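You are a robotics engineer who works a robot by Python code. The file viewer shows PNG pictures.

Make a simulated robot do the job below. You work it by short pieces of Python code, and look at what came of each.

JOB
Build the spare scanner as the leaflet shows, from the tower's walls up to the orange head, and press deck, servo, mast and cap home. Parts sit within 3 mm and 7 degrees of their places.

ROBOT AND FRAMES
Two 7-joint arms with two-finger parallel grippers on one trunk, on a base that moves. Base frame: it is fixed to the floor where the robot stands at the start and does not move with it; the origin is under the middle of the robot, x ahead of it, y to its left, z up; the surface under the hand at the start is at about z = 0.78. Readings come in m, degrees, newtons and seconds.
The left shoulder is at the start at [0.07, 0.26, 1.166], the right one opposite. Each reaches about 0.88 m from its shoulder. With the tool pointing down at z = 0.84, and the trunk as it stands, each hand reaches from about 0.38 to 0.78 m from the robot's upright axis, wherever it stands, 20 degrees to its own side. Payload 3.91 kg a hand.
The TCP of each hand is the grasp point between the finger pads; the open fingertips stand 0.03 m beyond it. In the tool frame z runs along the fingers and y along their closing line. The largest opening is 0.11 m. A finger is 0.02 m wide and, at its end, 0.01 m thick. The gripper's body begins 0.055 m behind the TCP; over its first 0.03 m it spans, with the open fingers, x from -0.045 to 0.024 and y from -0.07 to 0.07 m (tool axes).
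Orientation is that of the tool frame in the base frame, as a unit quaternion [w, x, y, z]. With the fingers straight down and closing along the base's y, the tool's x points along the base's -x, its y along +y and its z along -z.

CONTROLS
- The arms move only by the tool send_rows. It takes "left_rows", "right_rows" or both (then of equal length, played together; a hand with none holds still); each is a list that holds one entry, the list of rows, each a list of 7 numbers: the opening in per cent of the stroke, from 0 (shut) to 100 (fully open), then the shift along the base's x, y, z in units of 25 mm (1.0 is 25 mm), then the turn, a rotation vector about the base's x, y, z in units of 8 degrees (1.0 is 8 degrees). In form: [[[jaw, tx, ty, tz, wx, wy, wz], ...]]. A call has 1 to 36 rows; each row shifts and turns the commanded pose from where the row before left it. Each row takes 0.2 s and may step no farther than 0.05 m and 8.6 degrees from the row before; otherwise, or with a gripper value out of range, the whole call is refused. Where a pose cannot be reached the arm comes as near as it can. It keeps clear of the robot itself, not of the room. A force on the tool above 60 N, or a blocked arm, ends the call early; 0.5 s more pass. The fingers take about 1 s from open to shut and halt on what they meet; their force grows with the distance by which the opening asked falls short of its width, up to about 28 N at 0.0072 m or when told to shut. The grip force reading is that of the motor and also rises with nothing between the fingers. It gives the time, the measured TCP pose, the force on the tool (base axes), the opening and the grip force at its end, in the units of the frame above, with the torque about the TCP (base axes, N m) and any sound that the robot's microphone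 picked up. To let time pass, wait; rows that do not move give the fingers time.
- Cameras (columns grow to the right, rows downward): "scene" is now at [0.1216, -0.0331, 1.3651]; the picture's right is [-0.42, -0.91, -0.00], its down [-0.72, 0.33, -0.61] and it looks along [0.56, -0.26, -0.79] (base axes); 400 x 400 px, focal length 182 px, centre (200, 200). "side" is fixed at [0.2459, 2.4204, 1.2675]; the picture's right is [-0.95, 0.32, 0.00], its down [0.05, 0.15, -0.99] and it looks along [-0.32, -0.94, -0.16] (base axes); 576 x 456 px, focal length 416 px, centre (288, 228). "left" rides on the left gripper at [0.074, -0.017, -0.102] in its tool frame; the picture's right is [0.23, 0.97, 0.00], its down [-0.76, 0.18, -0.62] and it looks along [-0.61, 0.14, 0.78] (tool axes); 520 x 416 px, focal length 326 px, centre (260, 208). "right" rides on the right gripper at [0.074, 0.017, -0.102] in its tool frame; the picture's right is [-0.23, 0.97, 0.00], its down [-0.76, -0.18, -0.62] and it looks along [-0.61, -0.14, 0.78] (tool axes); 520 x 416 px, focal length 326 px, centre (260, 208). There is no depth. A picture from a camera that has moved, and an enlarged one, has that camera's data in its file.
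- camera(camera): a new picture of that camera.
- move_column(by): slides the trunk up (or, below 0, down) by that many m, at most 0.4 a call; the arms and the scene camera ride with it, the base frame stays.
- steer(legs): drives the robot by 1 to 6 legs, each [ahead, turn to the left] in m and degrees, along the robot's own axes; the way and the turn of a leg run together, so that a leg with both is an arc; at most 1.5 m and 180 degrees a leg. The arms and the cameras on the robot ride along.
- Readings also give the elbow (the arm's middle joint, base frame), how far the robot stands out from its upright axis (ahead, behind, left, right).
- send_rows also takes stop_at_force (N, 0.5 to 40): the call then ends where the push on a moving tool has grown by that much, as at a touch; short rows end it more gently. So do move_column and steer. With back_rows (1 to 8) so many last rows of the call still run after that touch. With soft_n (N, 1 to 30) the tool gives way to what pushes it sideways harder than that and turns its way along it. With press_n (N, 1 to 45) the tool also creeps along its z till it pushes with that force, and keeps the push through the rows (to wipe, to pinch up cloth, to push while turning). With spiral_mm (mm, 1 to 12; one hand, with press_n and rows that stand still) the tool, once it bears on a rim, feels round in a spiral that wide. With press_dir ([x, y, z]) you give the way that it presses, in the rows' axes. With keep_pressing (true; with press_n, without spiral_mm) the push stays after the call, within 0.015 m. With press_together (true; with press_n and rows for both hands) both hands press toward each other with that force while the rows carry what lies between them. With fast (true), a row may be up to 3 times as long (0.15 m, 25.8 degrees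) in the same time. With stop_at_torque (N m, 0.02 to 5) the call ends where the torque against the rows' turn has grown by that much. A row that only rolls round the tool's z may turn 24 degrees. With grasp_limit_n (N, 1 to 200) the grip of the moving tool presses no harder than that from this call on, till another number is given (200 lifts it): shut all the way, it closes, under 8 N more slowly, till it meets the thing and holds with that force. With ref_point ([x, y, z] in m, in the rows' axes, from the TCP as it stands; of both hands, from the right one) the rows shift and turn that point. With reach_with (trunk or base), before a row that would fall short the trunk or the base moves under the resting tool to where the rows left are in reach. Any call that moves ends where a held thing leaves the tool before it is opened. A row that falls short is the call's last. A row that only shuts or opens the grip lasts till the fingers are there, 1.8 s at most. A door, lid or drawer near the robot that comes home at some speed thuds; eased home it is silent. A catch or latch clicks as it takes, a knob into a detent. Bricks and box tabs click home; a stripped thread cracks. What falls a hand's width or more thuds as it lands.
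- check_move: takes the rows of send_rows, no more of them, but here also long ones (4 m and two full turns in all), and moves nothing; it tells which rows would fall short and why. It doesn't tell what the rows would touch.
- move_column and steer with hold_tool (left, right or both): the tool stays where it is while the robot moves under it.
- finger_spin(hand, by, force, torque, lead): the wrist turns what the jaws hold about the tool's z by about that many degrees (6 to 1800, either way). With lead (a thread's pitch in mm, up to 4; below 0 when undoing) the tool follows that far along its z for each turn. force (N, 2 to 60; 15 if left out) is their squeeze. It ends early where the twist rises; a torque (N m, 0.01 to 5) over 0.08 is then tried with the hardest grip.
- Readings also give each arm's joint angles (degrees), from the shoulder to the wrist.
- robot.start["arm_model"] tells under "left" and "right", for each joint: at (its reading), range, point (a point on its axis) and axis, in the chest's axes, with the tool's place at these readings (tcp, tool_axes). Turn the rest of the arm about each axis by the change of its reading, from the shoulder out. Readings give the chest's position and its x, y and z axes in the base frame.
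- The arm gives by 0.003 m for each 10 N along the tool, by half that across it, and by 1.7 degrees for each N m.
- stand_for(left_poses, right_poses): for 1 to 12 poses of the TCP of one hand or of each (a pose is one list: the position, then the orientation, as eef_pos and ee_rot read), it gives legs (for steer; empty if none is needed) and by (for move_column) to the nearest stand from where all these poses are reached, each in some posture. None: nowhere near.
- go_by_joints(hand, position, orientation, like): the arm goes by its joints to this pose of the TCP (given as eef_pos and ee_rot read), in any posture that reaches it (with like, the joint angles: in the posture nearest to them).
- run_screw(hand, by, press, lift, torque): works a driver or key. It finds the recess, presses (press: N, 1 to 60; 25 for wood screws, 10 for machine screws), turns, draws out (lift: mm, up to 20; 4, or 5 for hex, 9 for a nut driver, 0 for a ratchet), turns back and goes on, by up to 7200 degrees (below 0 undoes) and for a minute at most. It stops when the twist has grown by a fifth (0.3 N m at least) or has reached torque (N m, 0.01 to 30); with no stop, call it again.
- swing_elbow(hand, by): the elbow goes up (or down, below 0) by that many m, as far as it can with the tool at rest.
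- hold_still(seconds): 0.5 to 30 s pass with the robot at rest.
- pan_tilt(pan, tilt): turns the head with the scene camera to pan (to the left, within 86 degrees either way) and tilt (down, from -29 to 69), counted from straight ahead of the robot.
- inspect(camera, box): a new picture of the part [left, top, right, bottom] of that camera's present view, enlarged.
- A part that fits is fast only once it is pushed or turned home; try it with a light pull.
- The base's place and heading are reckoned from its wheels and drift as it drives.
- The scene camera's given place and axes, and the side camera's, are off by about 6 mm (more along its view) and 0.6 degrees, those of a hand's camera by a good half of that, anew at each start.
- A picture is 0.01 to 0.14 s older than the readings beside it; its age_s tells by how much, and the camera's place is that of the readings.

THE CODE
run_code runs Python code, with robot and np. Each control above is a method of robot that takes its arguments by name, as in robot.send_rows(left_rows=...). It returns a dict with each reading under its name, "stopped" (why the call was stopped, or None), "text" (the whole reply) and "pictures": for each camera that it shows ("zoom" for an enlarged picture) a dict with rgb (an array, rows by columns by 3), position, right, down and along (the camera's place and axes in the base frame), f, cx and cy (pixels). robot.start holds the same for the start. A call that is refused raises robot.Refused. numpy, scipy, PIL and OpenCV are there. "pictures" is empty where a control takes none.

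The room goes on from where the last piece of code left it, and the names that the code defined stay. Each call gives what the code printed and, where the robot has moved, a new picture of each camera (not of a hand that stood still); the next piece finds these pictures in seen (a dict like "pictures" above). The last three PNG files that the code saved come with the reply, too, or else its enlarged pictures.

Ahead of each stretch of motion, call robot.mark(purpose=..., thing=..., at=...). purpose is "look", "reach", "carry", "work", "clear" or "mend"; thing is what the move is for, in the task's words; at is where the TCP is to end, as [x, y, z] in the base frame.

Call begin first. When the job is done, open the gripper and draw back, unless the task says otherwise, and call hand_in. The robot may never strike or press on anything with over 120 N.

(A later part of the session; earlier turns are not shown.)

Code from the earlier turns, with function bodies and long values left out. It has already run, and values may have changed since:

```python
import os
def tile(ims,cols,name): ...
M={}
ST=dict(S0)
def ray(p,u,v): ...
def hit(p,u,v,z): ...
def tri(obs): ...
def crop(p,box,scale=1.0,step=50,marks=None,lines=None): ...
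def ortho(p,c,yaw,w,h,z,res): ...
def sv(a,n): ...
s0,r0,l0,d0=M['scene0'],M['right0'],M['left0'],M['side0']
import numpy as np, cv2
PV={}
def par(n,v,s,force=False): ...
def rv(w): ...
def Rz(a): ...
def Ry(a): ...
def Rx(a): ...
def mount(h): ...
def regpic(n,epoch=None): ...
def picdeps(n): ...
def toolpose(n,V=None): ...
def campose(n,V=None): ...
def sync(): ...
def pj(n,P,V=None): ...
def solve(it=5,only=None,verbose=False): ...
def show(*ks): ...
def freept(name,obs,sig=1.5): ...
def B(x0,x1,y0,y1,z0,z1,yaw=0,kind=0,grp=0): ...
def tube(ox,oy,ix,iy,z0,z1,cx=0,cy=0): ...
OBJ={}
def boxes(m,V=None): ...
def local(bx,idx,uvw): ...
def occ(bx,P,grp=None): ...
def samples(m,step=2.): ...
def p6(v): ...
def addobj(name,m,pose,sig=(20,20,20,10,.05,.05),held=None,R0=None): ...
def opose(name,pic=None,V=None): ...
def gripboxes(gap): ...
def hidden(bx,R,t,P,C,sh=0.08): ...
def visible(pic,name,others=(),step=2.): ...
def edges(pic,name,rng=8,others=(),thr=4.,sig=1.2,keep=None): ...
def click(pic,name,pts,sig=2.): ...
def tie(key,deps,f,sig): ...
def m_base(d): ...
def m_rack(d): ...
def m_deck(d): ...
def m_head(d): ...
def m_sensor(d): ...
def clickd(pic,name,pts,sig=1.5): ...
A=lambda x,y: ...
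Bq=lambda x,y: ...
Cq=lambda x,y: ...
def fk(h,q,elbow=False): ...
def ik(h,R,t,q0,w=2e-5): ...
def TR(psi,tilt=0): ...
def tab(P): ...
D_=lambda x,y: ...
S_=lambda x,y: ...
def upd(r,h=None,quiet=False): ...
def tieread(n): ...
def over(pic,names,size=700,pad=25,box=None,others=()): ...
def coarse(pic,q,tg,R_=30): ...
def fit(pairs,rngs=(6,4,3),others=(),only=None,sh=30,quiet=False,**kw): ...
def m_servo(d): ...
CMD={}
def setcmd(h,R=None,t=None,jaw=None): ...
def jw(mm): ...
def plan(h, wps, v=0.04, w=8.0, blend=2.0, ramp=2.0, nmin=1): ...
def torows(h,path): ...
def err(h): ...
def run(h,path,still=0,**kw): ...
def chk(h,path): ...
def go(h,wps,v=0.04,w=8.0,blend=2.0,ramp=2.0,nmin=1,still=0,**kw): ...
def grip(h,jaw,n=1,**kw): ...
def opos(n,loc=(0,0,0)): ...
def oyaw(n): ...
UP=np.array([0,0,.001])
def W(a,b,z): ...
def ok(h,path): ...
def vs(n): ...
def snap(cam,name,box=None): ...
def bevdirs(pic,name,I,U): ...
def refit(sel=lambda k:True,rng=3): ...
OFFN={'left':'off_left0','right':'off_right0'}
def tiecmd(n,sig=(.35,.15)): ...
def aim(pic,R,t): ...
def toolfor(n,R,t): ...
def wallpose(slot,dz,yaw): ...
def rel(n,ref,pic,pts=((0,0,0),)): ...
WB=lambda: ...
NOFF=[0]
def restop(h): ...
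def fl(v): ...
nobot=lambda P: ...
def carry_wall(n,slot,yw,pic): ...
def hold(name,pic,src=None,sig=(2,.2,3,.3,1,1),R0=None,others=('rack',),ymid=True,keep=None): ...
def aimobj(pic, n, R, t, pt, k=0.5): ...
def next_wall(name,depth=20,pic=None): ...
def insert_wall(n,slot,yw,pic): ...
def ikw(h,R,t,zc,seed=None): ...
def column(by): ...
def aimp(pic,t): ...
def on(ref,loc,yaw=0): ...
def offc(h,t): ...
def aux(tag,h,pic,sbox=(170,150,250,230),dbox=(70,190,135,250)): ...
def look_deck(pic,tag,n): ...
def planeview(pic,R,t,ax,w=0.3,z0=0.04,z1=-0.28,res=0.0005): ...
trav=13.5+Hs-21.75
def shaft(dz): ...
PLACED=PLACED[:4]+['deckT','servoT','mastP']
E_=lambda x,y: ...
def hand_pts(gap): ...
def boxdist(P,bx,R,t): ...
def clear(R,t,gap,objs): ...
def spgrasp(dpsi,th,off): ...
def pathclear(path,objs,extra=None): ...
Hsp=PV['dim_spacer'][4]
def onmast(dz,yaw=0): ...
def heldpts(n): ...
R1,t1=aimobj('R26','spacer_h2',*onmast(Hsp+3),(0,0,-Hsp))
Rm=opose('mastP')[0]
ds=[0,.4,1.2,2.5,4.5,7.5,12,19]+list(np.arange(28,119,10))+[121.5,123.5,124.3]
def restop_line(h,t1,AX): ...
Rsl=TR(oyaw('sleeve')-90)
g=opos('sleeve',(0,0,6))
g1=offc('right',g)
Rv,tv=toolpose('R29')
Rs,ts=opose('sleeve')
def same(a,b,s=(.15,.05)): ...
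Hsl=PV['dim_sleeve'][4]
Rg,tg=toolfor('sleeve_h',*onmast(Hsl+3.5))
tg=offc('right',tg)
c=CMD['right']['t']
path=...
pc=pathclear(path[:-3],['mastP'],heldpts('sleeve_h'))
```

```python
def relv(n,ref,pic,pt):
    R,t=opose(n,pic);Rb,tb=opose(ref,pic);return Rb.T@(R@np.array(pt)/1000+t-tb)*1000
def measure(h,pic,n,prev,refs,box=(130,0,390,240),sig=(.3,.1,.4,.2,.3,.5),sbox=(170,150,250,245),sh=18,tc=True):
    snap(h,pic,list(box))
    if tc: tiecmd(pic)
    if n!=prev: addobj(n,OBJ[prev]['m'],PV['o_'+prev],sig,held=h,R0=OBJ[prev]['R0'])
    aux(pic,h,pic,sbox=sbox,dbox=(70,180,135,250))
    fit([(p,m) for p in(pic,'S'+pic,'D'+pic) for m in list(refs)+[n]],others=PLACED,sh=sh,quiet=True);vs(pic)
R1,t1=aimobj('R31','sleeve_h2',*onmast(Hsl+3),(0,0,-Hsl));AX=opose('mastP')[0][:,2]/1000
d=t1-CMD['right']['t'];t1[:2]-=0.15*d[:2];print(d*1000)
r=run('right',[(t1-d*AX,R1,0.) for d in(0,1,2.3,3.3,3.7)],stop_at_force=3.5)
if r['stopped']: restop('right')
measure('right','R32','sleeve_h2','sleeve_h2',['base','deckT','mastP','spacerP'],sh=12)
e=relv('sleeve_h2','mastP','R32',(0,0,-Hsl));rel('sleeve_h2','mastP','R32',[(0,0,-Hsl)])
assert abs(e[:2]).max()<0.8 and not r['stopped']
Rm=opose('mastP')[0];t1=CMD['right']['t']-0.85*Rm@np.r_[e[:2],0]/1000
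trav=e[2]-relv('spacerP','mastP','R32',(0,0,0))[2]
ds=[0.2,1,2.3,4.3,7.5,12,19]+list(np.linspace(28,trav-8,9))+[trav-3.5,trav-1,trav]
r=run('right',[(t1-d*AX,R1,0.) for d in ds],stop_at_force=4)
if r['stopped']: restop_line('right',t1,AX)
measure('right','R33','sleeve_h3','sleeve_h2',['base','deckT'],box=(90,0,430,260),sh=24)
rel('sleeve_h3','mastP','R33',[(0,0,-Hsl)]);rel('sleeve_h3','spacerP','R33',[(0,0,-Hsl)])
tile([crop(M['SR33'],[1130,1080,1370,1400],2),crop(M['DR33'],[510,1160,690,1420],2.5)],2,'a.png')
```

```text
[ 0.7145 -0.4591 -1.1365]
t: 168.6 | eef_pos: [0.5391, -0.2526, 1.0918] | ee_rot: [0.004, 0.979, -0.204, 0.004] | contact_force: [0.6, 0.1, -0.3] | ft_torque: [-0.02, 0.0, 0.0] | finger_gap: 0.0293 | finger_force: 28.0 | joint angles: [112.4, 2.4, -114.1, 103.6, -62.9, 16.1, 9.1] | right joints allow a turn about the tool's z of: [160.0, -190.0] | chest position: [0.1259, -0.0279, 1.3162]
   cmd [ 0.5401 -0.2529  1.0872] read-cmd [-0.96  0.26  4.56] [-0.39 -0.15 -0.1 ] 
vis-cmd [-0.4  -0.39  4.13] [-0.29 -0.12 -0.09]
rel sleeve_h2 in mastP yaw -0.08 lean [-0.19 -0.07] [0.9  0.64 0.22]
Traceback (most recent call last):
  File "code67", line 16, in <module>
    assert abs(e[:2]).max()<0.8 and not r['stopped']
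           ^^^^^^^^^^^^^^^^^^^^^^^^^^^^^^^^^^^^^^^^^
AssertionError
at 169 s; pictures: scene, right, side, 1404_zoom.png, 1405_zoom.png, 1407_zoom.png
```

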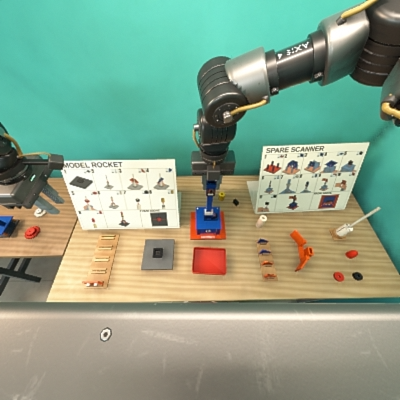

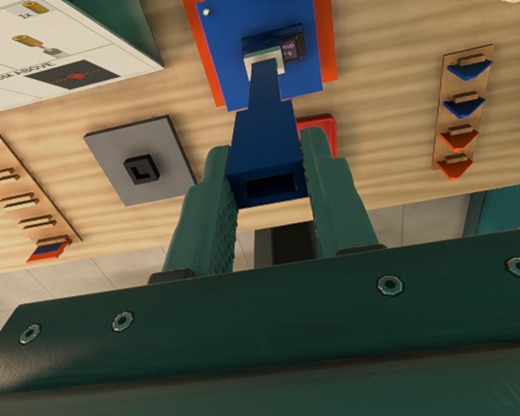

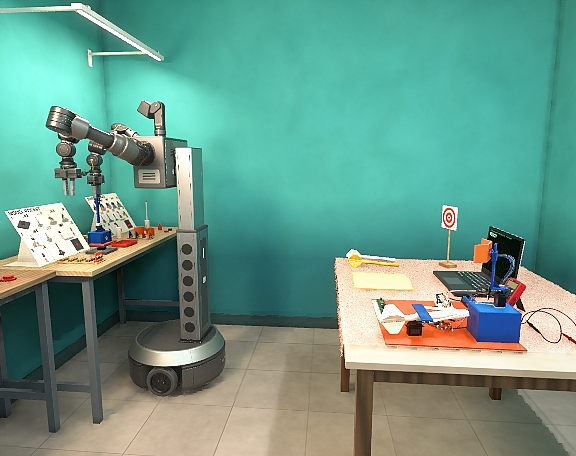

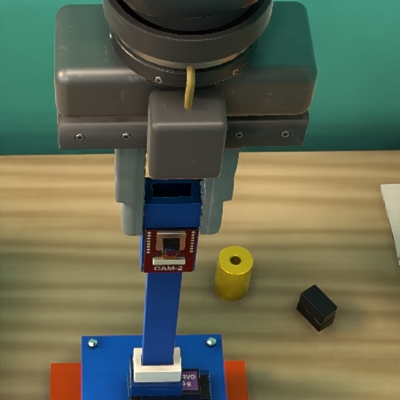

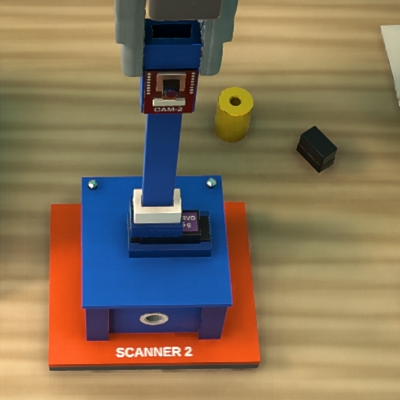

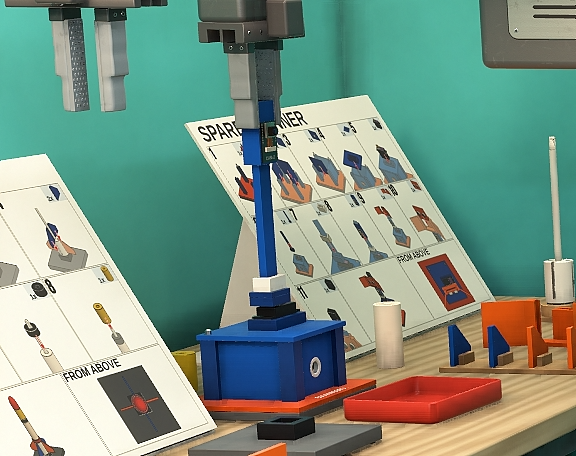

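```python
Rm=opose('mastP')[0];t1=CMD['right']['t']-0.75*Rm@np.r_[e[:2],0]/1000
r=run('right',[(t1-d*AX,R1,0.) for d in(0,.4,.9)],stop_at_force=3.5)
if r['stopped']: restop('right')
measure('right','R32b','sleeve_h2','sleeve_h2',['base','deckT','mastP','spacerP'],sh=12)
e=relv('sleeve_h2','mastP','R32b',(0,0,-Hsl));rel('sleeve_h2','mastP','R32b',[(0,0,-Hsl)])
sv(crop(M['DR32b'],[530,1120,640,1250],3),'a.png')
```

```text
t: 169.4 | eef_pos: [0.5395, -0.2509, 1.09] | ee_rot: [0.004, 0.979, -0.204, 0.004] | contact_force: [-0.4, -0.6, 0.8] | ft_torque: [-0.01, -0.03, -0.06] | finger_gap: 0.0293 | finger_force: 27.4 | joint angles: [112.2, 2.2, -114.0, 103.6, -62.9, 15.9, 9.3] | right joints allow a turn about the tool's z of: [160.0, -190.0] | chest position: [0.1259, -0.0278, 1.3162]
   cmd [ 0.5399 -0.252   1.0863] read-cmd [-0.39  1.15  3.66] [-0.39 -0.15 -0.1 ] 
vis-cmd [-0.52  0.06  4.05] [-0.28 -0.08 -0.08]
rel sleeve_h2 in mastP yaw -0.08 lean [-0.2  -0.01] [-0.11 -0.17 -0.68]
at 169 s; pictures: scene, side, a.png
```

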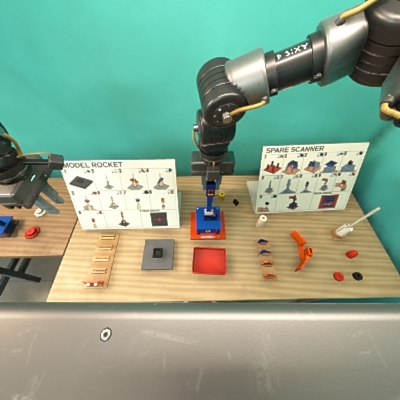

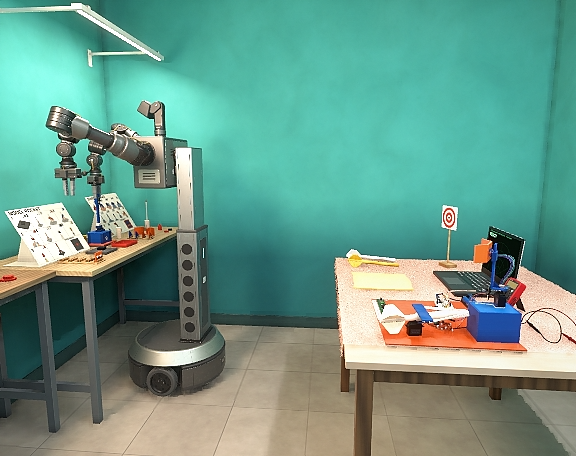

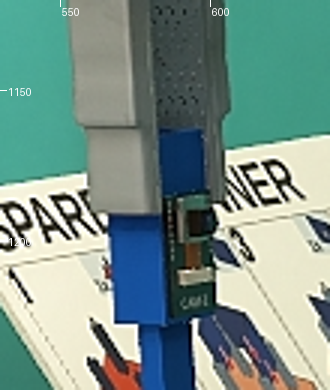

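```python
t1=CMD['right']['t'].copy()
trav=e[2]-relv('spacerP','mastP','R32b',(0,0,0))[2]
ds=[0.6,1.6,3,5,8,12.5,19]+list(np.linspace(28,trav-8,9))+[trav-3.5,trav-1,trav]
r=run('right',[(t1-d*AX,R1,0.) for d in ds],stop_at_force=4)
if r['stopped']: restop_line('right',t1,AX)
measure('right','R33','sleeve_h3','sleeve_h2',['base','deckT'],box=(90,0,430,260),sh=24)
rel('sleeve_h3','mastP','R33',[(0,0,-Hsl)]);rel('sleeve_h3','spacerP','R33',[(0,0,-Hsl)])
tile([crop(M['SR33'],[1130,1080,1370,1400],2),crop(M['DR33'],[510,1160,690,1420],2.5)],2,'a.png')
```

```text
t: 175.1 | eef_pos: [0.5402, -0.2507, 0.9798] | ee_rot: [0.004, 0.979, -0.204, 0.003] | contact_force: [0.2, -0.5, 1.2] | ft_torque: [0.04, 0.02, -0.01] | finger_gap: 0.0293 | finger_force: 27.9 | joint angles: [100.7, -0.8, -122.0, 98.7, -57.1, 5.6, 6.8] | right joints allow a turn about the tool's z of: [170.0, -190.0] | chest position: [0.1259, -0.026, 1.3168]
   cmd [ 0.5399 -0.2522  0.9753] read-cmd [0.31 1.49 4.54] [-0.37 -0.04 -0.1 ] 
vis-cmd [-0.26  0.1   4.52] [-0.28 -0.07 -0.08]
rel sleeve_h3 in mastP yaw -0.02 lean [-0.42  0.  ] [   0.11    0.02 -111.23]
rel sleeve_h3 in spacerP yaw -0.13 lean [-0.27 -0.38] [0.14 0.18 0.53]
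at 175 s; pictures: scene, right, side, a.png
```

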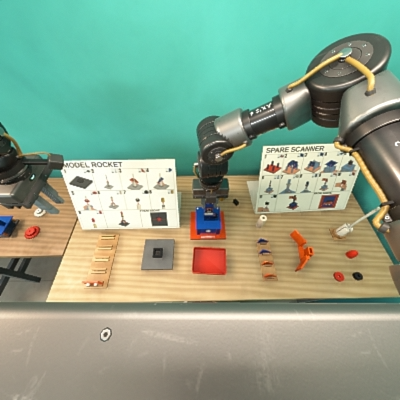

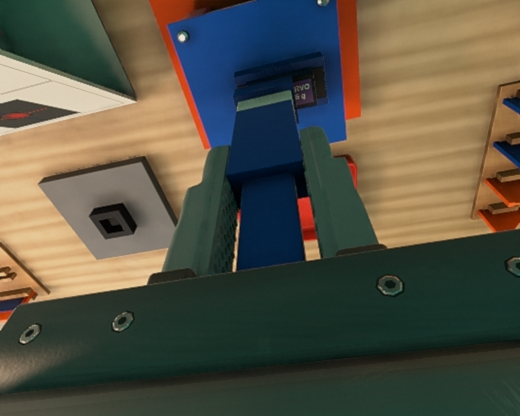

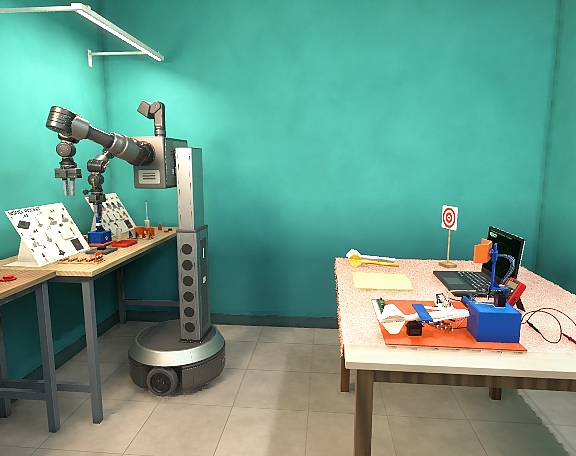

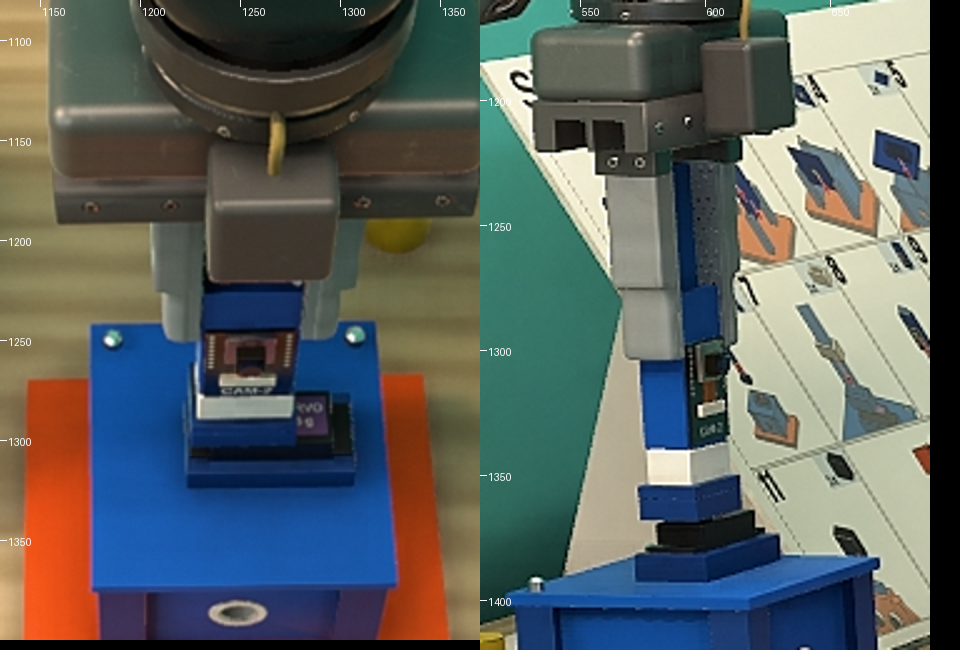

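```python
c=CMD['right']['t']
addobj('sleeveP','sleeve',[*(opos('mastP',(0,0,-111.7+Hsl))*1000),oyaw('mastP')],(.5,.5,2,1,.5,.5));PLACED.append('sleeveP')
Rh=TR(oyaw('head'));Hh=PV['dim_head'][4];g=opos('head',(0,0,Hh+6));g1=offc('right',g)
print(clear(Rh,g,34,['head']))
robot.mark(purpose='clear',thing='blue sleeve',at=fl(c+100*UP))
run('right',[(c,R1,jw(42))])
path=plan('right',[(c+108*UP,None,None),(W(0.13,0.56,c[2]+0.10),Rh,None),(g1+80*UP,None,jw(34)),(g1,None,None)],v=0.038,blend=1.3)
pc=pathclear(path,['mastP','head']);print(pc,len(path));assert min(pc.values())>5 and ok('right',path)
robot.mark(purpose='reach',thing='orange head',at=fl(g))
run('right',path,still=1)
snap('right','R34',[60,0,460,260]);tiecmd('R34');fit([('R34','head')],sh=40);vs('R34');show('dim_head')
Rv,tv=toolpose('R34');Rs,ts=opose('head');print('tcp in head',Rs.T@(tv-ts)*1000)
aux('34','right','R34',sbox=(170,160,250,245),dbox=(70,185,135,250))
fit([(p,n) for p in('S34','D34') for n in('base','deckT','mastP','spacerP','sleeveP')],others=PLACED,quiet=True)
rel('sleeveP','mastP','R34',[(0,0,-Hsl),(0,0,0)]);rel('spacerP','mastP','R34',[(0,0,-Hsp),(0,0,0)]);rel('mastP','base','R34')
sv(over('R34',['head'],1000,pad=60),'a.png')
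```

```text
{'head': 8.2, 'fins': 99.2}
t: 175.6 | eef_pos: [0.5404, -0.2504, 0.9796] | ee_rot: [0.004, 0.979, -0.204, 0.003] | contact_force: [0.7, -0.5, -0.4] | mean force: [-0.15, -0.32, 0.55] | ft_torque: [0.01, -0.01, 0.02] | finger_gap: 0.0423 | finger_force: 0.0 | joint angles: [100.6, -0.8, -122.0, 98.6, -57.1, 5.6, 6.7] | right joints allow a turn about the tool's z of: [170.0, -190.0] | chest position: [0.126, -0.0258, 1.3167]
   cmd [ 0.5399 -0.2522  0.9753] read-cmd [0.51 1.79 4.34] [-0.37 -0.04 -0.1 ] 
{'mastP': 5.8, 'head': 7.2} 21
t: 180.1 | eef_pos: [0.2626, -0.562, 0.8276] | ee_rot: [-0.001, 0.96, -0.279, 0.0] | contact_force: [-0.2, -0.2, 0.6] | ft_torque: [0.0, -0.02, 0.01] | finger_gap: 0.0332 | finger_force: 0.1 | joint angles: [73.9, 62.4, -121.7, 109.7, -47.4, -21.0, -41.2] | right joints allow a turn about the tool's z of: [210.0, -130.0] | chest position: [0.1257, -0.0258, 1.3173]
   cmd [ 0.2639 -0.5614  0.8216] read-cmd [-1.3  -0.63  5.98] [ 0.11 -0.03 -0.03] 
R34/head n196 m0.32 in0.89
vis-cmd [-1.13 -0.26  4.61] [ 0.2  -0.08 -0.1 ]
dim_head [ 29.66  17.85  20.56   8.43  39.53  24.54  38.42 -21.98  11.5   51.68   5.72   3.75   4.79  36.27  46.13   1.66] +- [0.15 0.06 0.17 0.1  0.14 0.08 0.08 0.04 0.1  0.16 0.11 0.1  0.16 1.98 1.24 1.9 ]
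tcp in head [ 0.8445  0.8905 46.5933]
rel sleeveP in mastP yaw -0.68 lean [-0.36 -0.1 ] [   0.27    0.22 -111.64] [ -0.12   0.11 -49.79]
rel spacerP in mastP yaw 0.11 lean [-0.13  0.39] [  -0.01   -0.26 -125.21] [  -0.04   -0.17 -111.77]
rel mastP in base yaw 0.30 lean [-0.05  0.01] [  0.02  -0.12 229.12]
at 180 s; pictures: scene, right, side, a.png
```

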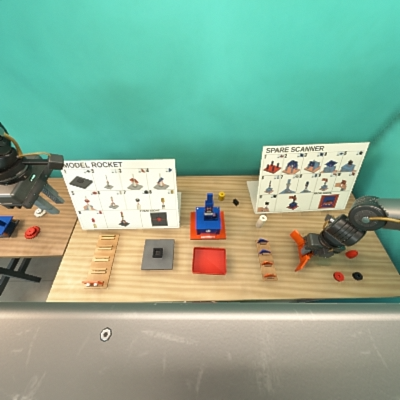

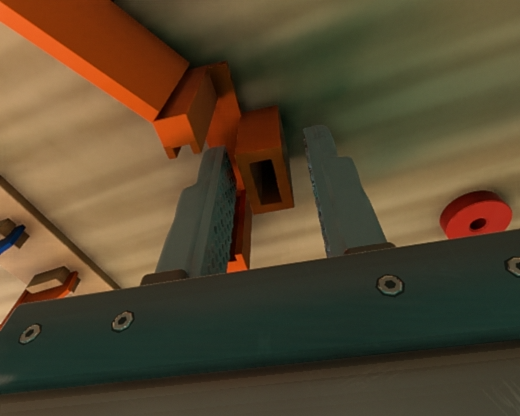

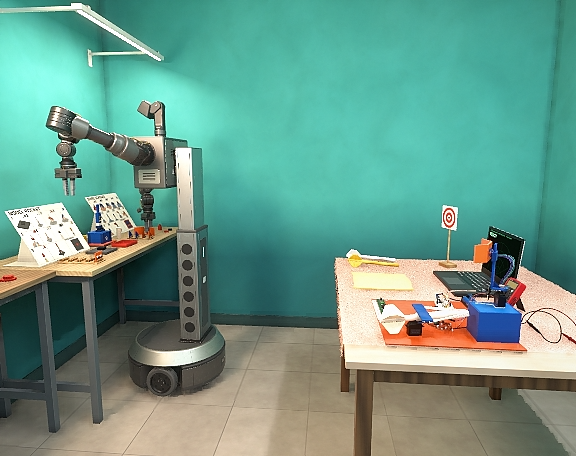

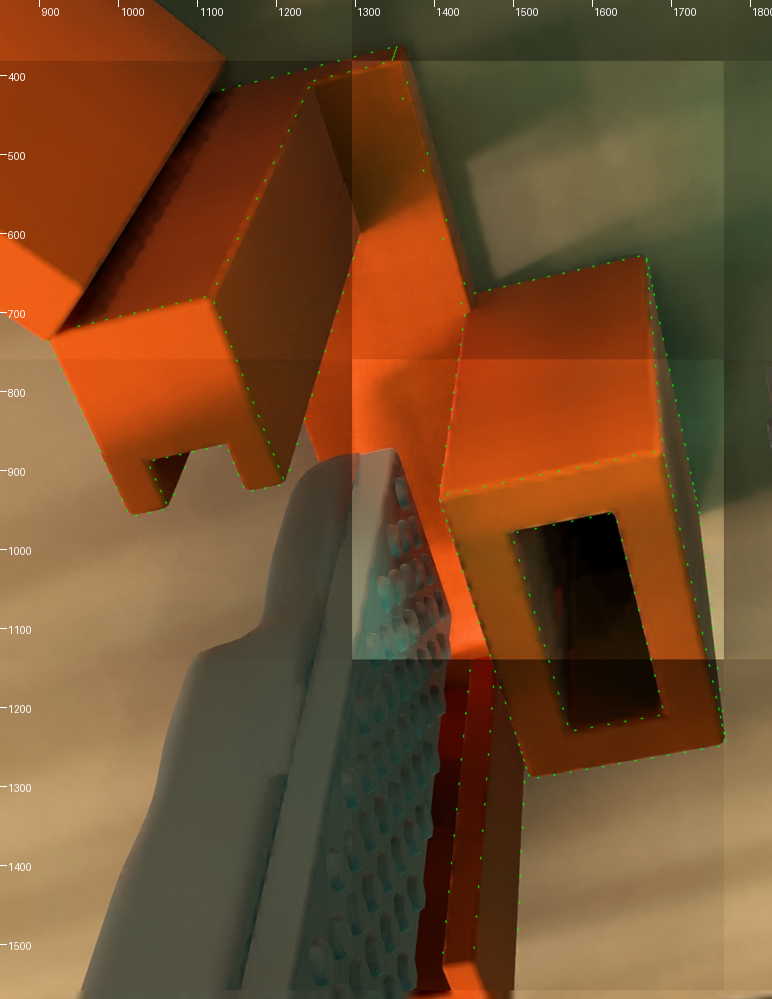

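```python
def newoff(h,pic):
    NOFF[0]+=1;new='off_%s%d'%(h,NOFF[0]);v=PV[OFFN[h]].copy();v[2]=(toolpose(pic)[1][2]-M[pic]['cmd']['t'][2])*1000;par(new,v,[1,1,1,.2,.2,.2]);OFFN[h]=new
newoff('right','R34')
g2=CMD['right']['t']+0.6*(aimp('R34',opos('head',(0,0,Hh+6)))-CMD['right']['t'])
run('right',[(g2,Rh,jw(29)),(g2,Rh,0.)],still=1)
snap('right','R35',[130,30,350,260]);tiecmd('R35');solve(2)
hold('head','R35',sig=(1,.2,2,.3,.4,.5));vs('R35')
assert 0.016<ST['right_finger_gap']<0.019
Rg,tg=toolfor('head_h',*onmast(3.5));tg=offc('right',tg);c=CMD['right']['t']
path=plan('right',[(c+85*UP,None,None),(W(0.16,0.55,tg[2]+0.022),[0,0,70],None),(tg+22*UP,Rg,None),(tg,None,None)],v=0.036,blend=1.3)
pc=pathclear(path[:-3],['mastP'],heldpts('head_h'));print(pc,len(path));assert min(pc.values())>9 and ok('right',path+[(tg-55*UP,Rg,0)])
robot.mark(purpose='carry',thing='orange head, onto the mast',at=fl(tg-53*UP))
run('right',path,still=2)
measure('right','R36','head_h2','head_h',['base','deckT','mastP','sleeveP'],box=(100,0,400,260))
rel('head_h2','mastP','R36');show('o_head_h2')
tile([over('R36',['head_h2','mastP','sleeveP'],700,pad=40,others=PLACED),crop(M['SR36'],[1080,1040,1460,1340],1.8),crop(M['DR36'],[520,1120,680,1280],3)],3,'a.png')
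```

```text
t: 181.4 | eef_pos: [0.2647, -0.562, 0.8262] | ee_rot: [-0.001, 0.96, -0.279, -0.001] | contact_force: [-0.7, 0.1, 0.6] | mean force: [0.16, 0.25, 0.49] | ft_torque: [0.0, 0.04, -0.04] | finger_gap: 0.0168 | finger_force: 27.6 | joint angles: [73.7, 62.1, -121.6, 109.3, -47.3, -20.9, -41.1] | right joints allow a turn about the tool's z of: [210.0, -130.0] | chest position: [0.1258, -0.026, 1.3172]
   cmd [ 0.2646 -0.5612  0.821 ] read-cmd [ 0.08 -0.81  5.21] [ 0.14  0.08 -0.03] 
R35/head_h n125 m0.27 in0.92
o_head_h [  0.49   0.13 -45.33   0.07   0.26   0.09] +- [0.11 0.05 0.21 0.09 0.07 0.08]
vis-cmd [-0.22 -0.65  4.04] [ 0.19  0.03 -0.14]
{'mastP': 21.4} 20
t: 186.2 | eef_pos: [0.5416, -0.251, 1.0731] | ee_rot: [-0.003, 0.836, 0.549, -0.001] | contact_force: [-0.8, 0.0, -0.4] | mean force: [-0.17, -0.34, -0.59] | ft_torque: [-0.01, 0.02, -0.01] | finger_gap: 0.0168 | finger_force: 27.9 | joint angles: [107.9, 2.7, -111.9, 101.9, -65.9, 13.6, -82.8] | right joints allow a turn about the tool's z of: [260.0, -100.0] | chest position: [0.1258, -0.0261, 1.317]
   cmd [ 0.5407 -0.2517  1.069 ] read-cmd [0.94 0.7  4.14] [0.26 0.01 0.03] 
vis-cmd [0.28 0.51 2.84] [ 0.15 -0.1  -0.05]
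rel head_h2 in mastP yaw -0.07 lean [0.11 0.01] [-1.45 -0.01  2.32]
o_head_h2 [  0.41   0.12 -45.24   0.02   0.21   0.04] +- [0.09 0.04 0.16 0.08 0.07 0.08]
at 186 s; pictures: scene, right, side
```

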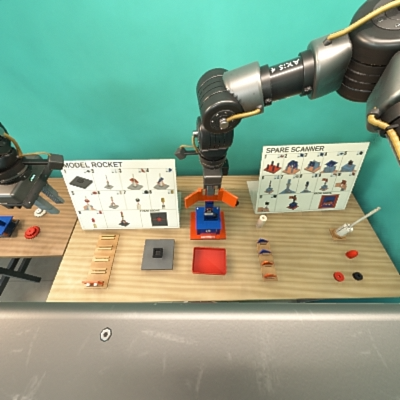

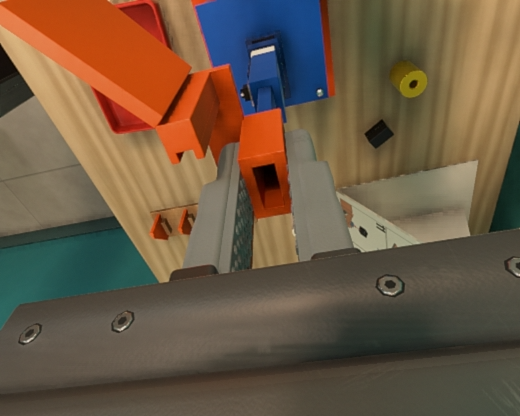

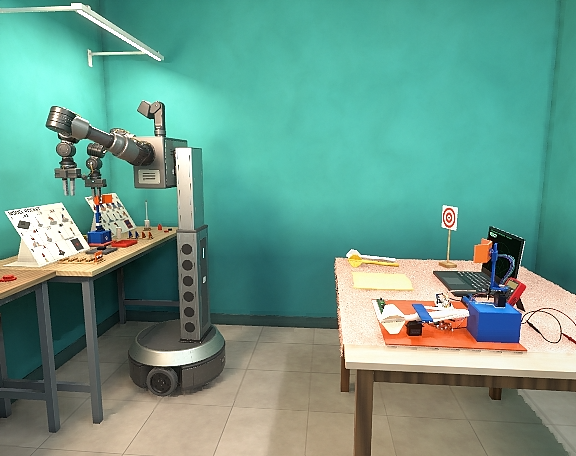

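```python
print(len(os.listdir('.')))
tile([over('R36',['head_h2','mastP','sleeveP'],700,pad=40,others=PLACED),over('SR36',['head_h2','mastP'],500,box=[1080,1040,1460,1340],others=PLACED),over('DR36',['head_h2','mastP'],480,box=[520,1120,680,1280],others=PLACED)],3,'chk.png')
```

```text
10
at 186 s; pictures: chk.png
```

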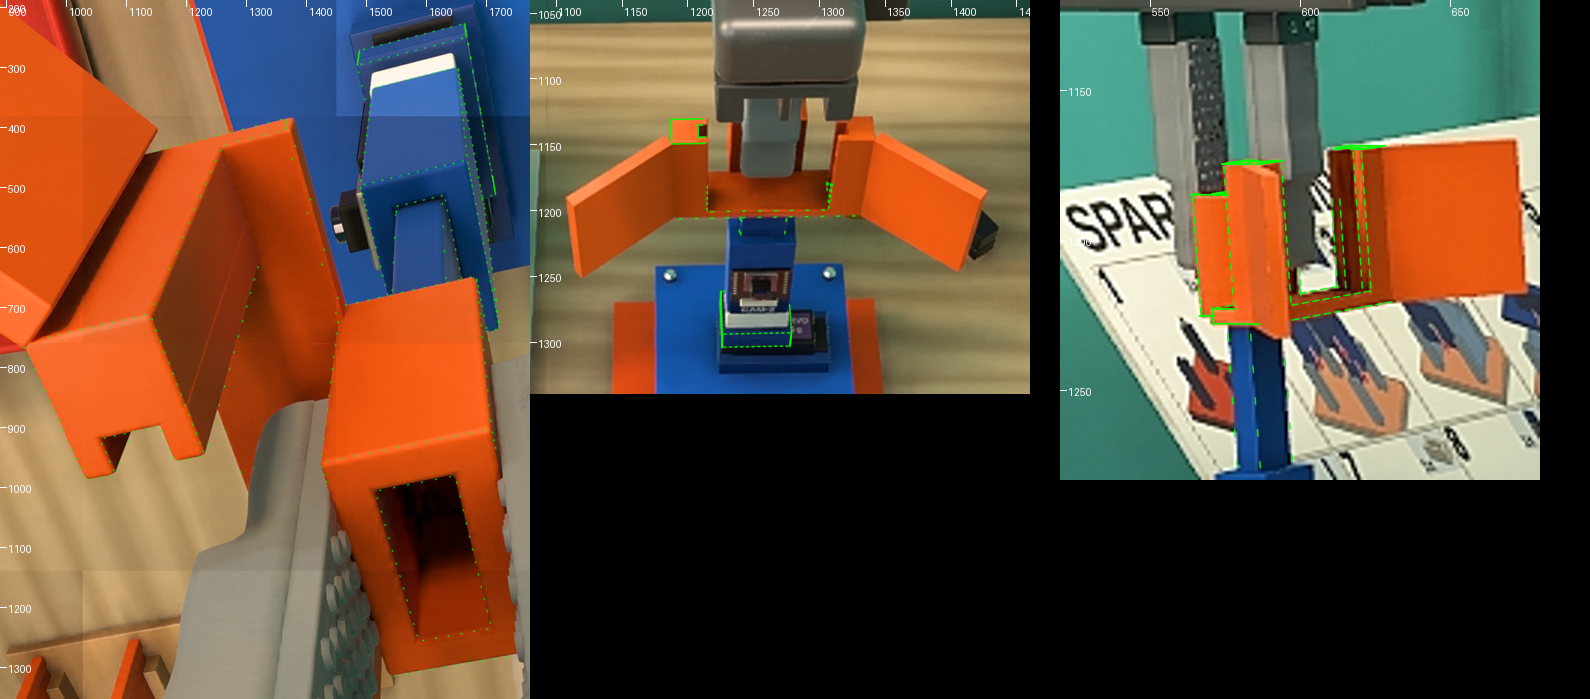

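```python
def start_on(h,n,ref,pt,tgt,pic,tag,refs,zs=(0.3,-0.7),box=(100,0,400,260),tol=0.22,R1=None):
    # bring point pt of the held part to tgt (in ref's axes) in one or two short steps, measuring after each
    R1=CMD[h]['R'] if R1 is None else R1
    for k,z in enumerate(zs):
        Rm=opose(ref)[0];e=relv(n,ref,pic,pt)-tgt
        if k and abs(e[:2]).max()<tol: break
        assert abs(e[:2]).max()<2.5
        lever=opose(n,pic)[0]@np.array(pt)/1000+opose(n,pic)[1]-toolpose(pic)[1]
        t1=CMD[h]['t']-0.72*Rm@np.r_[e[:2],0]/1000-(R1@CMD[h]['R'].T@lever-lever);dz=max(e[2]-z,0.3)
        r=run(h,[(t1-f*dz*Rm[:,2]/1000,R1,0.) for f in((.15,.5,.85,1) if dz>1.6 else (0,.5,1))],stop_at_force=3.5)
        if r['stopped']: restop(h)
        pic=tag+'abc'[k];measure(h,pic,n,n,refs,box=box,sh=12);rel(n,ref,pic,[pt])
        if r['stopped']: break
    return pic,relv(n,ref,pic,pt)-tgt
pic,e=start_on('right','head_h2','mastP',(0,0,0),np.zeros(3),'R36','R37',['base','deckT','mastP','sleeveP'])
if abs(e[:2]).max()<0.4:
    R1=CMD['right']['R'];Rm=opose('mastP')[0];AX=Rm[:,2]/1000;t1=CMD['right']['t']-0.5*Rm@np.r_[e[:2],0]/1000
    trav=e[2]-relv('sleeveP','mastP',pic,(0,0,0))[2]
    ds=[0.4,1.3,2.7,4.7,8,12.5,18]+list(np.linspace(24,trav-8,4))+[trav-3.5,trav-1,trav]
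    r=run('right',[(t1-d*AX,R1,0.) for d in ds],stop_at_force=4)
    if r['stopped']: restop_line('right',t1,AX)
    measure('right','R38','head_h3','head_h2',['base','deckT','sleeveP'],box=(90,0,430,260),sh=24)
    rel('head_h3','mastP','R38');rel('head_h3','sleeveP','R38')
    tile([crop(M['SR38'],[1080,1080,1460,1400],2),crop(M['DR38'],[510,1160,690,1420],2.5)],2,'chk.png')
```

```text
t: 187.3 | eef_pos: [0.5398, -0.2511, 1.0704] | ee_rot: [-0.003, 0.836, 0.549, -0.001] | contact_force: [-0.7, -0.1, 0.0] | ft_torque: [-0.05, -0.03, -0.01] | finger_gap: 0.0168 | finger_force: 27.6 | joint angles: [107.7, 2.8, -112.0, 101.9, -65.8, 13.4, -82.8] | right joints allow a turn about the tool's z of: [260.0, -100.0] | chest position: [0.1259, -0.0258, 1.317]
   cmd [ 0.5403 -0.2527  1.0669] read-cmd [-0.45  1.57  3.46] [0.26 0.01 0.03] 
vis-cmd [-0.06  0.68  3.23] [ 0.13 -0.04 -0.03]
rel head_h2 in mastP yaw -0.05 lean [0.05 0.04] [-0.39 -0.44  0.69]
t: 188.1 | eef_pos: [0.5404, -0.253, 1.069] | ee_rot: [-0.003, 0.836, 0.549, -0.001] | contact_force: [0.4, 0.2, -0.2] | ft_torque: [0.0, -0.02, 0.02] | finger_gap: 0.0168 | finger_force: 27.7 | joint angles: [107.7, 2.9, -112.1, 102.0, -65.8, 13.3, -82.9] | right joints allow a turn about the tool's z of: [260.0, -100.0] | chest position: [0.1259, -0.0257, 1.317]
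   cmd [ 0.5404 -0.2531  1.0656] read-cmd [-0.03  0.05  3.45] [0.26 0.01 0.03] 
vis-cmd [-0.06  0.19  3.78] [ 0.14 -0.04 -0.04]
rel head_h2 in mastP yaw -0.06 lean [0.04 0.04] [ 0.3   0.05 -0.12]
t: 191.5 | eef_pos: [0.5391, -0.2537, 1.0194] | ee_rot: [-0.001, 0.836, 0.548, 0.001] | contact_force: [1.0, -0.7, 1.5] | ft_torque: [-0.04, -0.06, -0.02] | finger_gap: 0.0168 | finger_force: 27.9 | joint angles: [103.0, 1.7, -116.0, 100.4, -62.6, 8.4, -83.6] | right joints allow a turn about the tool's z of: [260.0, -100.0] | chest position: [0.1258, -0.0257, 1.3167]
   cmd [ 0.5405 -0.2529  1.0158] read-cmd [-1.36 -0.79  3.57] [ 0.19 -0.31 -0.07] 
vis-cmd [-0.32 -0.09  4.18] [ 0.18 -0.16 -0.06]
rel head_h3 in mastP yaw -0.10 lean [0.1 0. ] [  0.39  -0.03 -49.44]
rel head_h3 in sleeveP yaw -0.10 lean [0.21 0.1 ] [ 0.54 -0.25  0.42]
at 191 s; pictures: scene, right, side, chk.png
```

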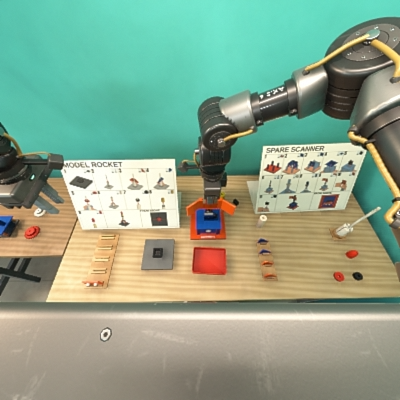

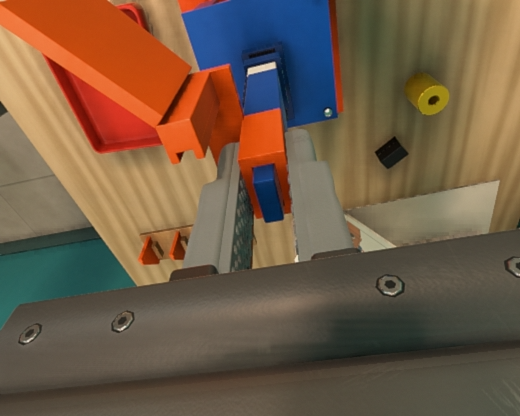

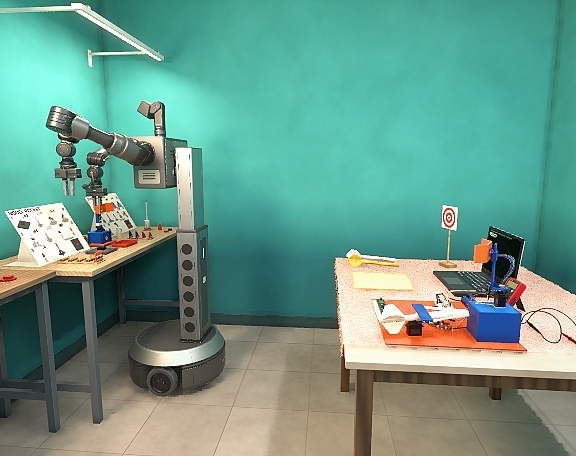

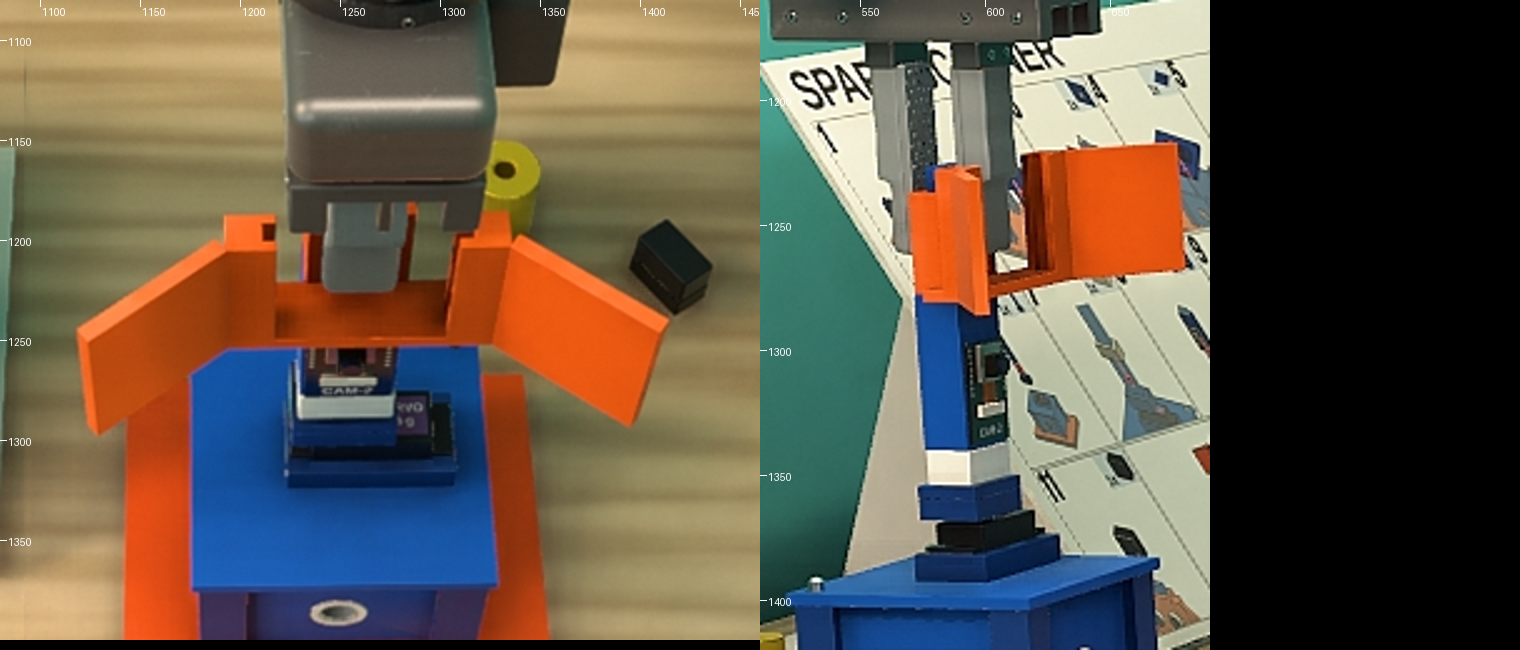

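```python
Rs,ts=opose('sensor')
X,e=tri([(M['L3'],868+1063/0.803,155+472/0.803),(M['L13'],1560+588/0.505,289+295/0.505),(M['L2'],368+1297/0.7565,-11+436/0.7565)]);print('board top corner',Rs.T@(X-ts)*1000,e)
X,e=tri([(d0,300+734/2.5,1330+535/2.5),(s0,380+213/3,1140+1064/3)]);print('eye centre',Rs.T@(X-ts)*1000,e)
L2=[hit(*S_(846,357),0.78),tri([D_(712,119),S_(877,41)])[0],hit(*S_(808,241),0.782)];print([tab(v) for v in L2],tab(hit(M['R3'],107*6,44*6,.781)),tab(hit(M['R3'],114*6,209*6,.782)))
Rc=TR(oyaw('cap'));g=opos('cap',(0,0,19))
P=hand_pts(30)@Rc.T+g;print('max a',(P@Rz(113.9).T)[:,0].max(),ikw('right',Rc,g,1.317))
show('o_sensor','dim_sensor','dim_cap');print(CMD['left']['t'],ST['left_eef_pos'],ST['left_finger_gap'])
sv(crop(M['L13'],[2200,550,2950,1450],0.8),'chk.png')
```

```text
board top corner [24.9405  6.5569 -4.5054] [array([ 0.1, 15.2]), array([  7.1, -17.5]), array([-4.9,  3.2])]
eye centre [-14.078  -10.1174 -23.3904] [array([-0.1, -0. ]), array([0. , 0.1])]
[array([0.233, 0.658, 0.78 ]), array([0.224, 0.803, 1.044]), array([0.223, 0.846, 0.782])] [0.231 0.656 0.781] [0.224 0.838 0.782]
max a 0.2162763622005441 (array([  72.8453,   10.1717, -108.6338,   54.367 ,  -62.7679,   -1.6695,  -79.1951]), np.float64(6.7136000272192144e-06), np.float64(21.232147915367875))
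o_sensor [ 497.76  223.29  832.42 -113.61   -0.01    0.04] +- [0.15 0.19 0.23 0.08 0.13 0.11]
dim_sensor [55.55  5.15 47.05] +- [0.19 0.15 0.32]
dim_cap [27.55 15.57 23.24] +- [0.13 0.09 0.16]
[0.6151 0.154  1.14  ] [0.6138, 0.1557, 1.14] 0.0208
at 191 s; pictures: chk.png
```

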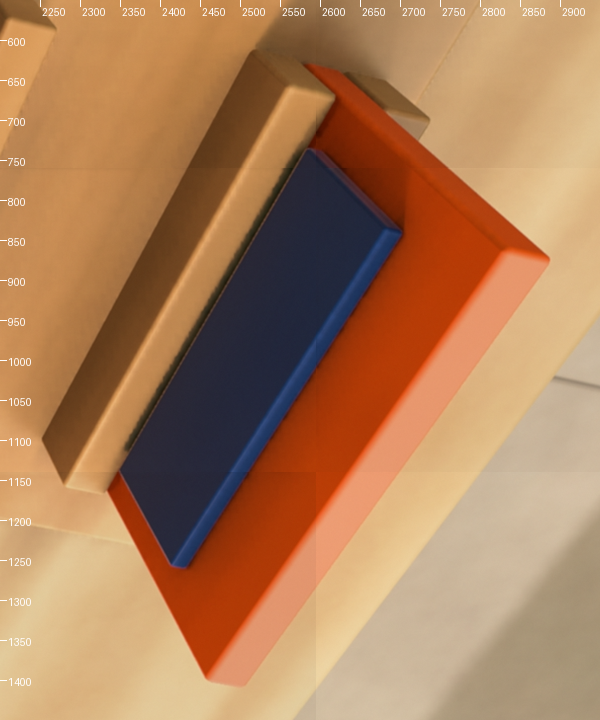

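```python
p=M['L13'];C=Rs.T@(p['p']-ts);d=Rs.T@ray(p,2705,839);print('board top',(C+d*(0.00255-C[1])/d[1])*1000)
R,t=opose('head_h3','R38');addobj('headP','head',[*(t*1000),oyaw('mastP')],(.7,.7,1,1.5,1,1));PLACED.append('headP')
def run2(pl,pr,**kw):
    n=max(len(pl),len(pr));pl=pl+[pl[-1]]*(n-len(pl));pr=pr+[pr[-1]]*(n-len(pr))
    r=upd(robot.send_rows(left_rows=[torows('left',pl)],right_rows=[torows('right',pr)],**kw))
    for h,p in(('left',pl),('right',pr)): setcmd(h,p[-1][1],p[-1][0],p[-1][2]);print(h,*[np.round(e,2) for e in err(h)])
    return r
c=CMD['right']['t'];R1=CMD['right']['R']
robot.mark(purpose='clear',thing='orange head',at=fl(c+70*UP))
run('right',[(c,R1,jw(30))])
gc=offc('right',opos('cap',(0,0,19)))
pr=plan('right',[(c+72*UP,None,None),(W(0.135,0.69,c[2]+0.06),Rc,None),(gc+130*UP,None,None),(gc+25*UP,None,None)],v=0.036,blend=1.3)
Rn=TR(oyaw('sensor')+180);gs=offc('left',opos('sensor',(0,0,20.5)))
pl=plan('left',[(W(-0.40,0.44,0.96),Rn,jw(20)),(gs+40*UP,None,None),(gs+20*UP,None,None)],v=0.03,blend=2,nmin=len(pr))
pc=pathclear(pr,['mastP','headP','deckT']);print(pc,len(pr),len(pl));assert min(pc.values())>5 and ok('right',pr) and ok('left',pl+[(gs,Rn,20)])
robot.mark(purpose='reach',thing='sensor plate (left hand); cap (right hand)',at=fl(gs))
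run2(pl,pr)
snap('left','L16',[170,0,390,240]);tiecmd('L16');fit([('L16','sensor')],others=['rack'],sh=40,keep=lambda P:P[:,2]>-34);vs('L16')
snap('right','R39',[170,0,390,240]);tiecmd('R39');fit([('R39','cap')],sh=40);vs('R39')
aux('39','right','R39',sbox=(170,160,250,245),dbox=(70,185,135,250))
fit([(p,n) for p in('S39','D39') for n in('base','deckT','mastP','headP')],others=PLACED)
rel('headP','mastP','R39');rel('mastP','base','R39')
tile([over('L16',['sensor'],500,pad=80),over('R39',['cap'],500,pad=80),over('S39',['headP','mastP'],640,box=[1100,1100,1440,1340],others=PLACED)],3,'chk.png')
```

```text
board top [ 22.5502   2.55   -13.8   ]
t: 192.0 | eef_pos: [0.5396, -0.2531, 1.0188] | ee_rot: [0.0, 0.836, 0.548, 0.0] | contact_force: [-0.1, 0.1, -0.9] | mean force: [0.31, -0.28, 0.82] | ft_torque: [0.01, 0.04, -0.01] | finger_gap: 0.0296 | finger_force: 0.1 | joint angles: [102.8, 1.7, -116.1, 100.4, -62.5, 8.3, -83.6] | right joints allow a turn about the tool's z of: [260.0, -100.0] | chest position: [0.126, -0.0259, 1.3166]
   cmd [ 0.5405 -0.2529  1.0158] read-cmd [-0.86 -0.19  2.97] [ 0.03 -0.28 -0.07] 
{'mastP': 10.8, 'headP': 5.8, 'deckT': 58.4} 19 19
t: 196.2 | left_eef_pos: [0.4964, 0.2234, 0.8721] | left_ee_rot: [0.0, -0.547, 0.837, -0.001] | left_contact_force: [0.1, -0.2, 0.1] | left_ft_torque: [0.0, 0.0, -0.01] | left_finger_gap: 0.0208 | left_finger_force: 0.1 | left_joint angles: [69.7, 68.6, -121.4, 135.6, -54.6, -39.5, -122.8] | right_eef_pos: [0.5888, -0.4252, 0.8473] | right_ee_rot: [0.001, 0.996, 0.095, 0.001] | right_contact_force: [-0.3, 0.3, -1.0] | right_ft_torque: [-0.04, 0.01, 0.02] | right_finger_gap: 0.0296 | right_finger_force: 0.0 | right_joint angles: [82.0, 9.7, -124.8, 64.3, -53.7, 7.3, -66.2] | left joints allow a turn about the tool's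 z of: [50.0, -290.0] | right joints allow a turn about the tool's z of: [270.0, -120.0] | chest position: [0.1258, -0.0258, 1.3168]
left [-1.07  0.57 -0.5 ] [-0.1  -0.06 -0.06]
right [-1.2  -0.07  4.03] [-0.1  -0.12 -0.09]
L16/sensor n46 m0.34 in0.98
vis-cmd [-1.12  0.36 -0.46] [-0.13 -0.04 -0.04]
R39/cap n82 m0.42 in0.85
vis-cmd [-1.47  0.45  3.91] [-0.   -0.08 -0.16]
S39/base n121 m0.16 in0.87; S39/deckT n181 m0.29 in0.98; S39/mastP n108 m0.32 in0.98; S39/headP n242 m0.25 in0.98; D39/base n99 m0.18 in0.99
rel headP in mastP yaw 0.08 lean [-0.06 -0.63] [  0.18   0.   -49.31]
rel mastP in base yaw 0.25 lean [-0.01  0.01] [  0.05  -0.08 229.11]
at 196 s; pictures: scene, right, left, side, chk.png
```

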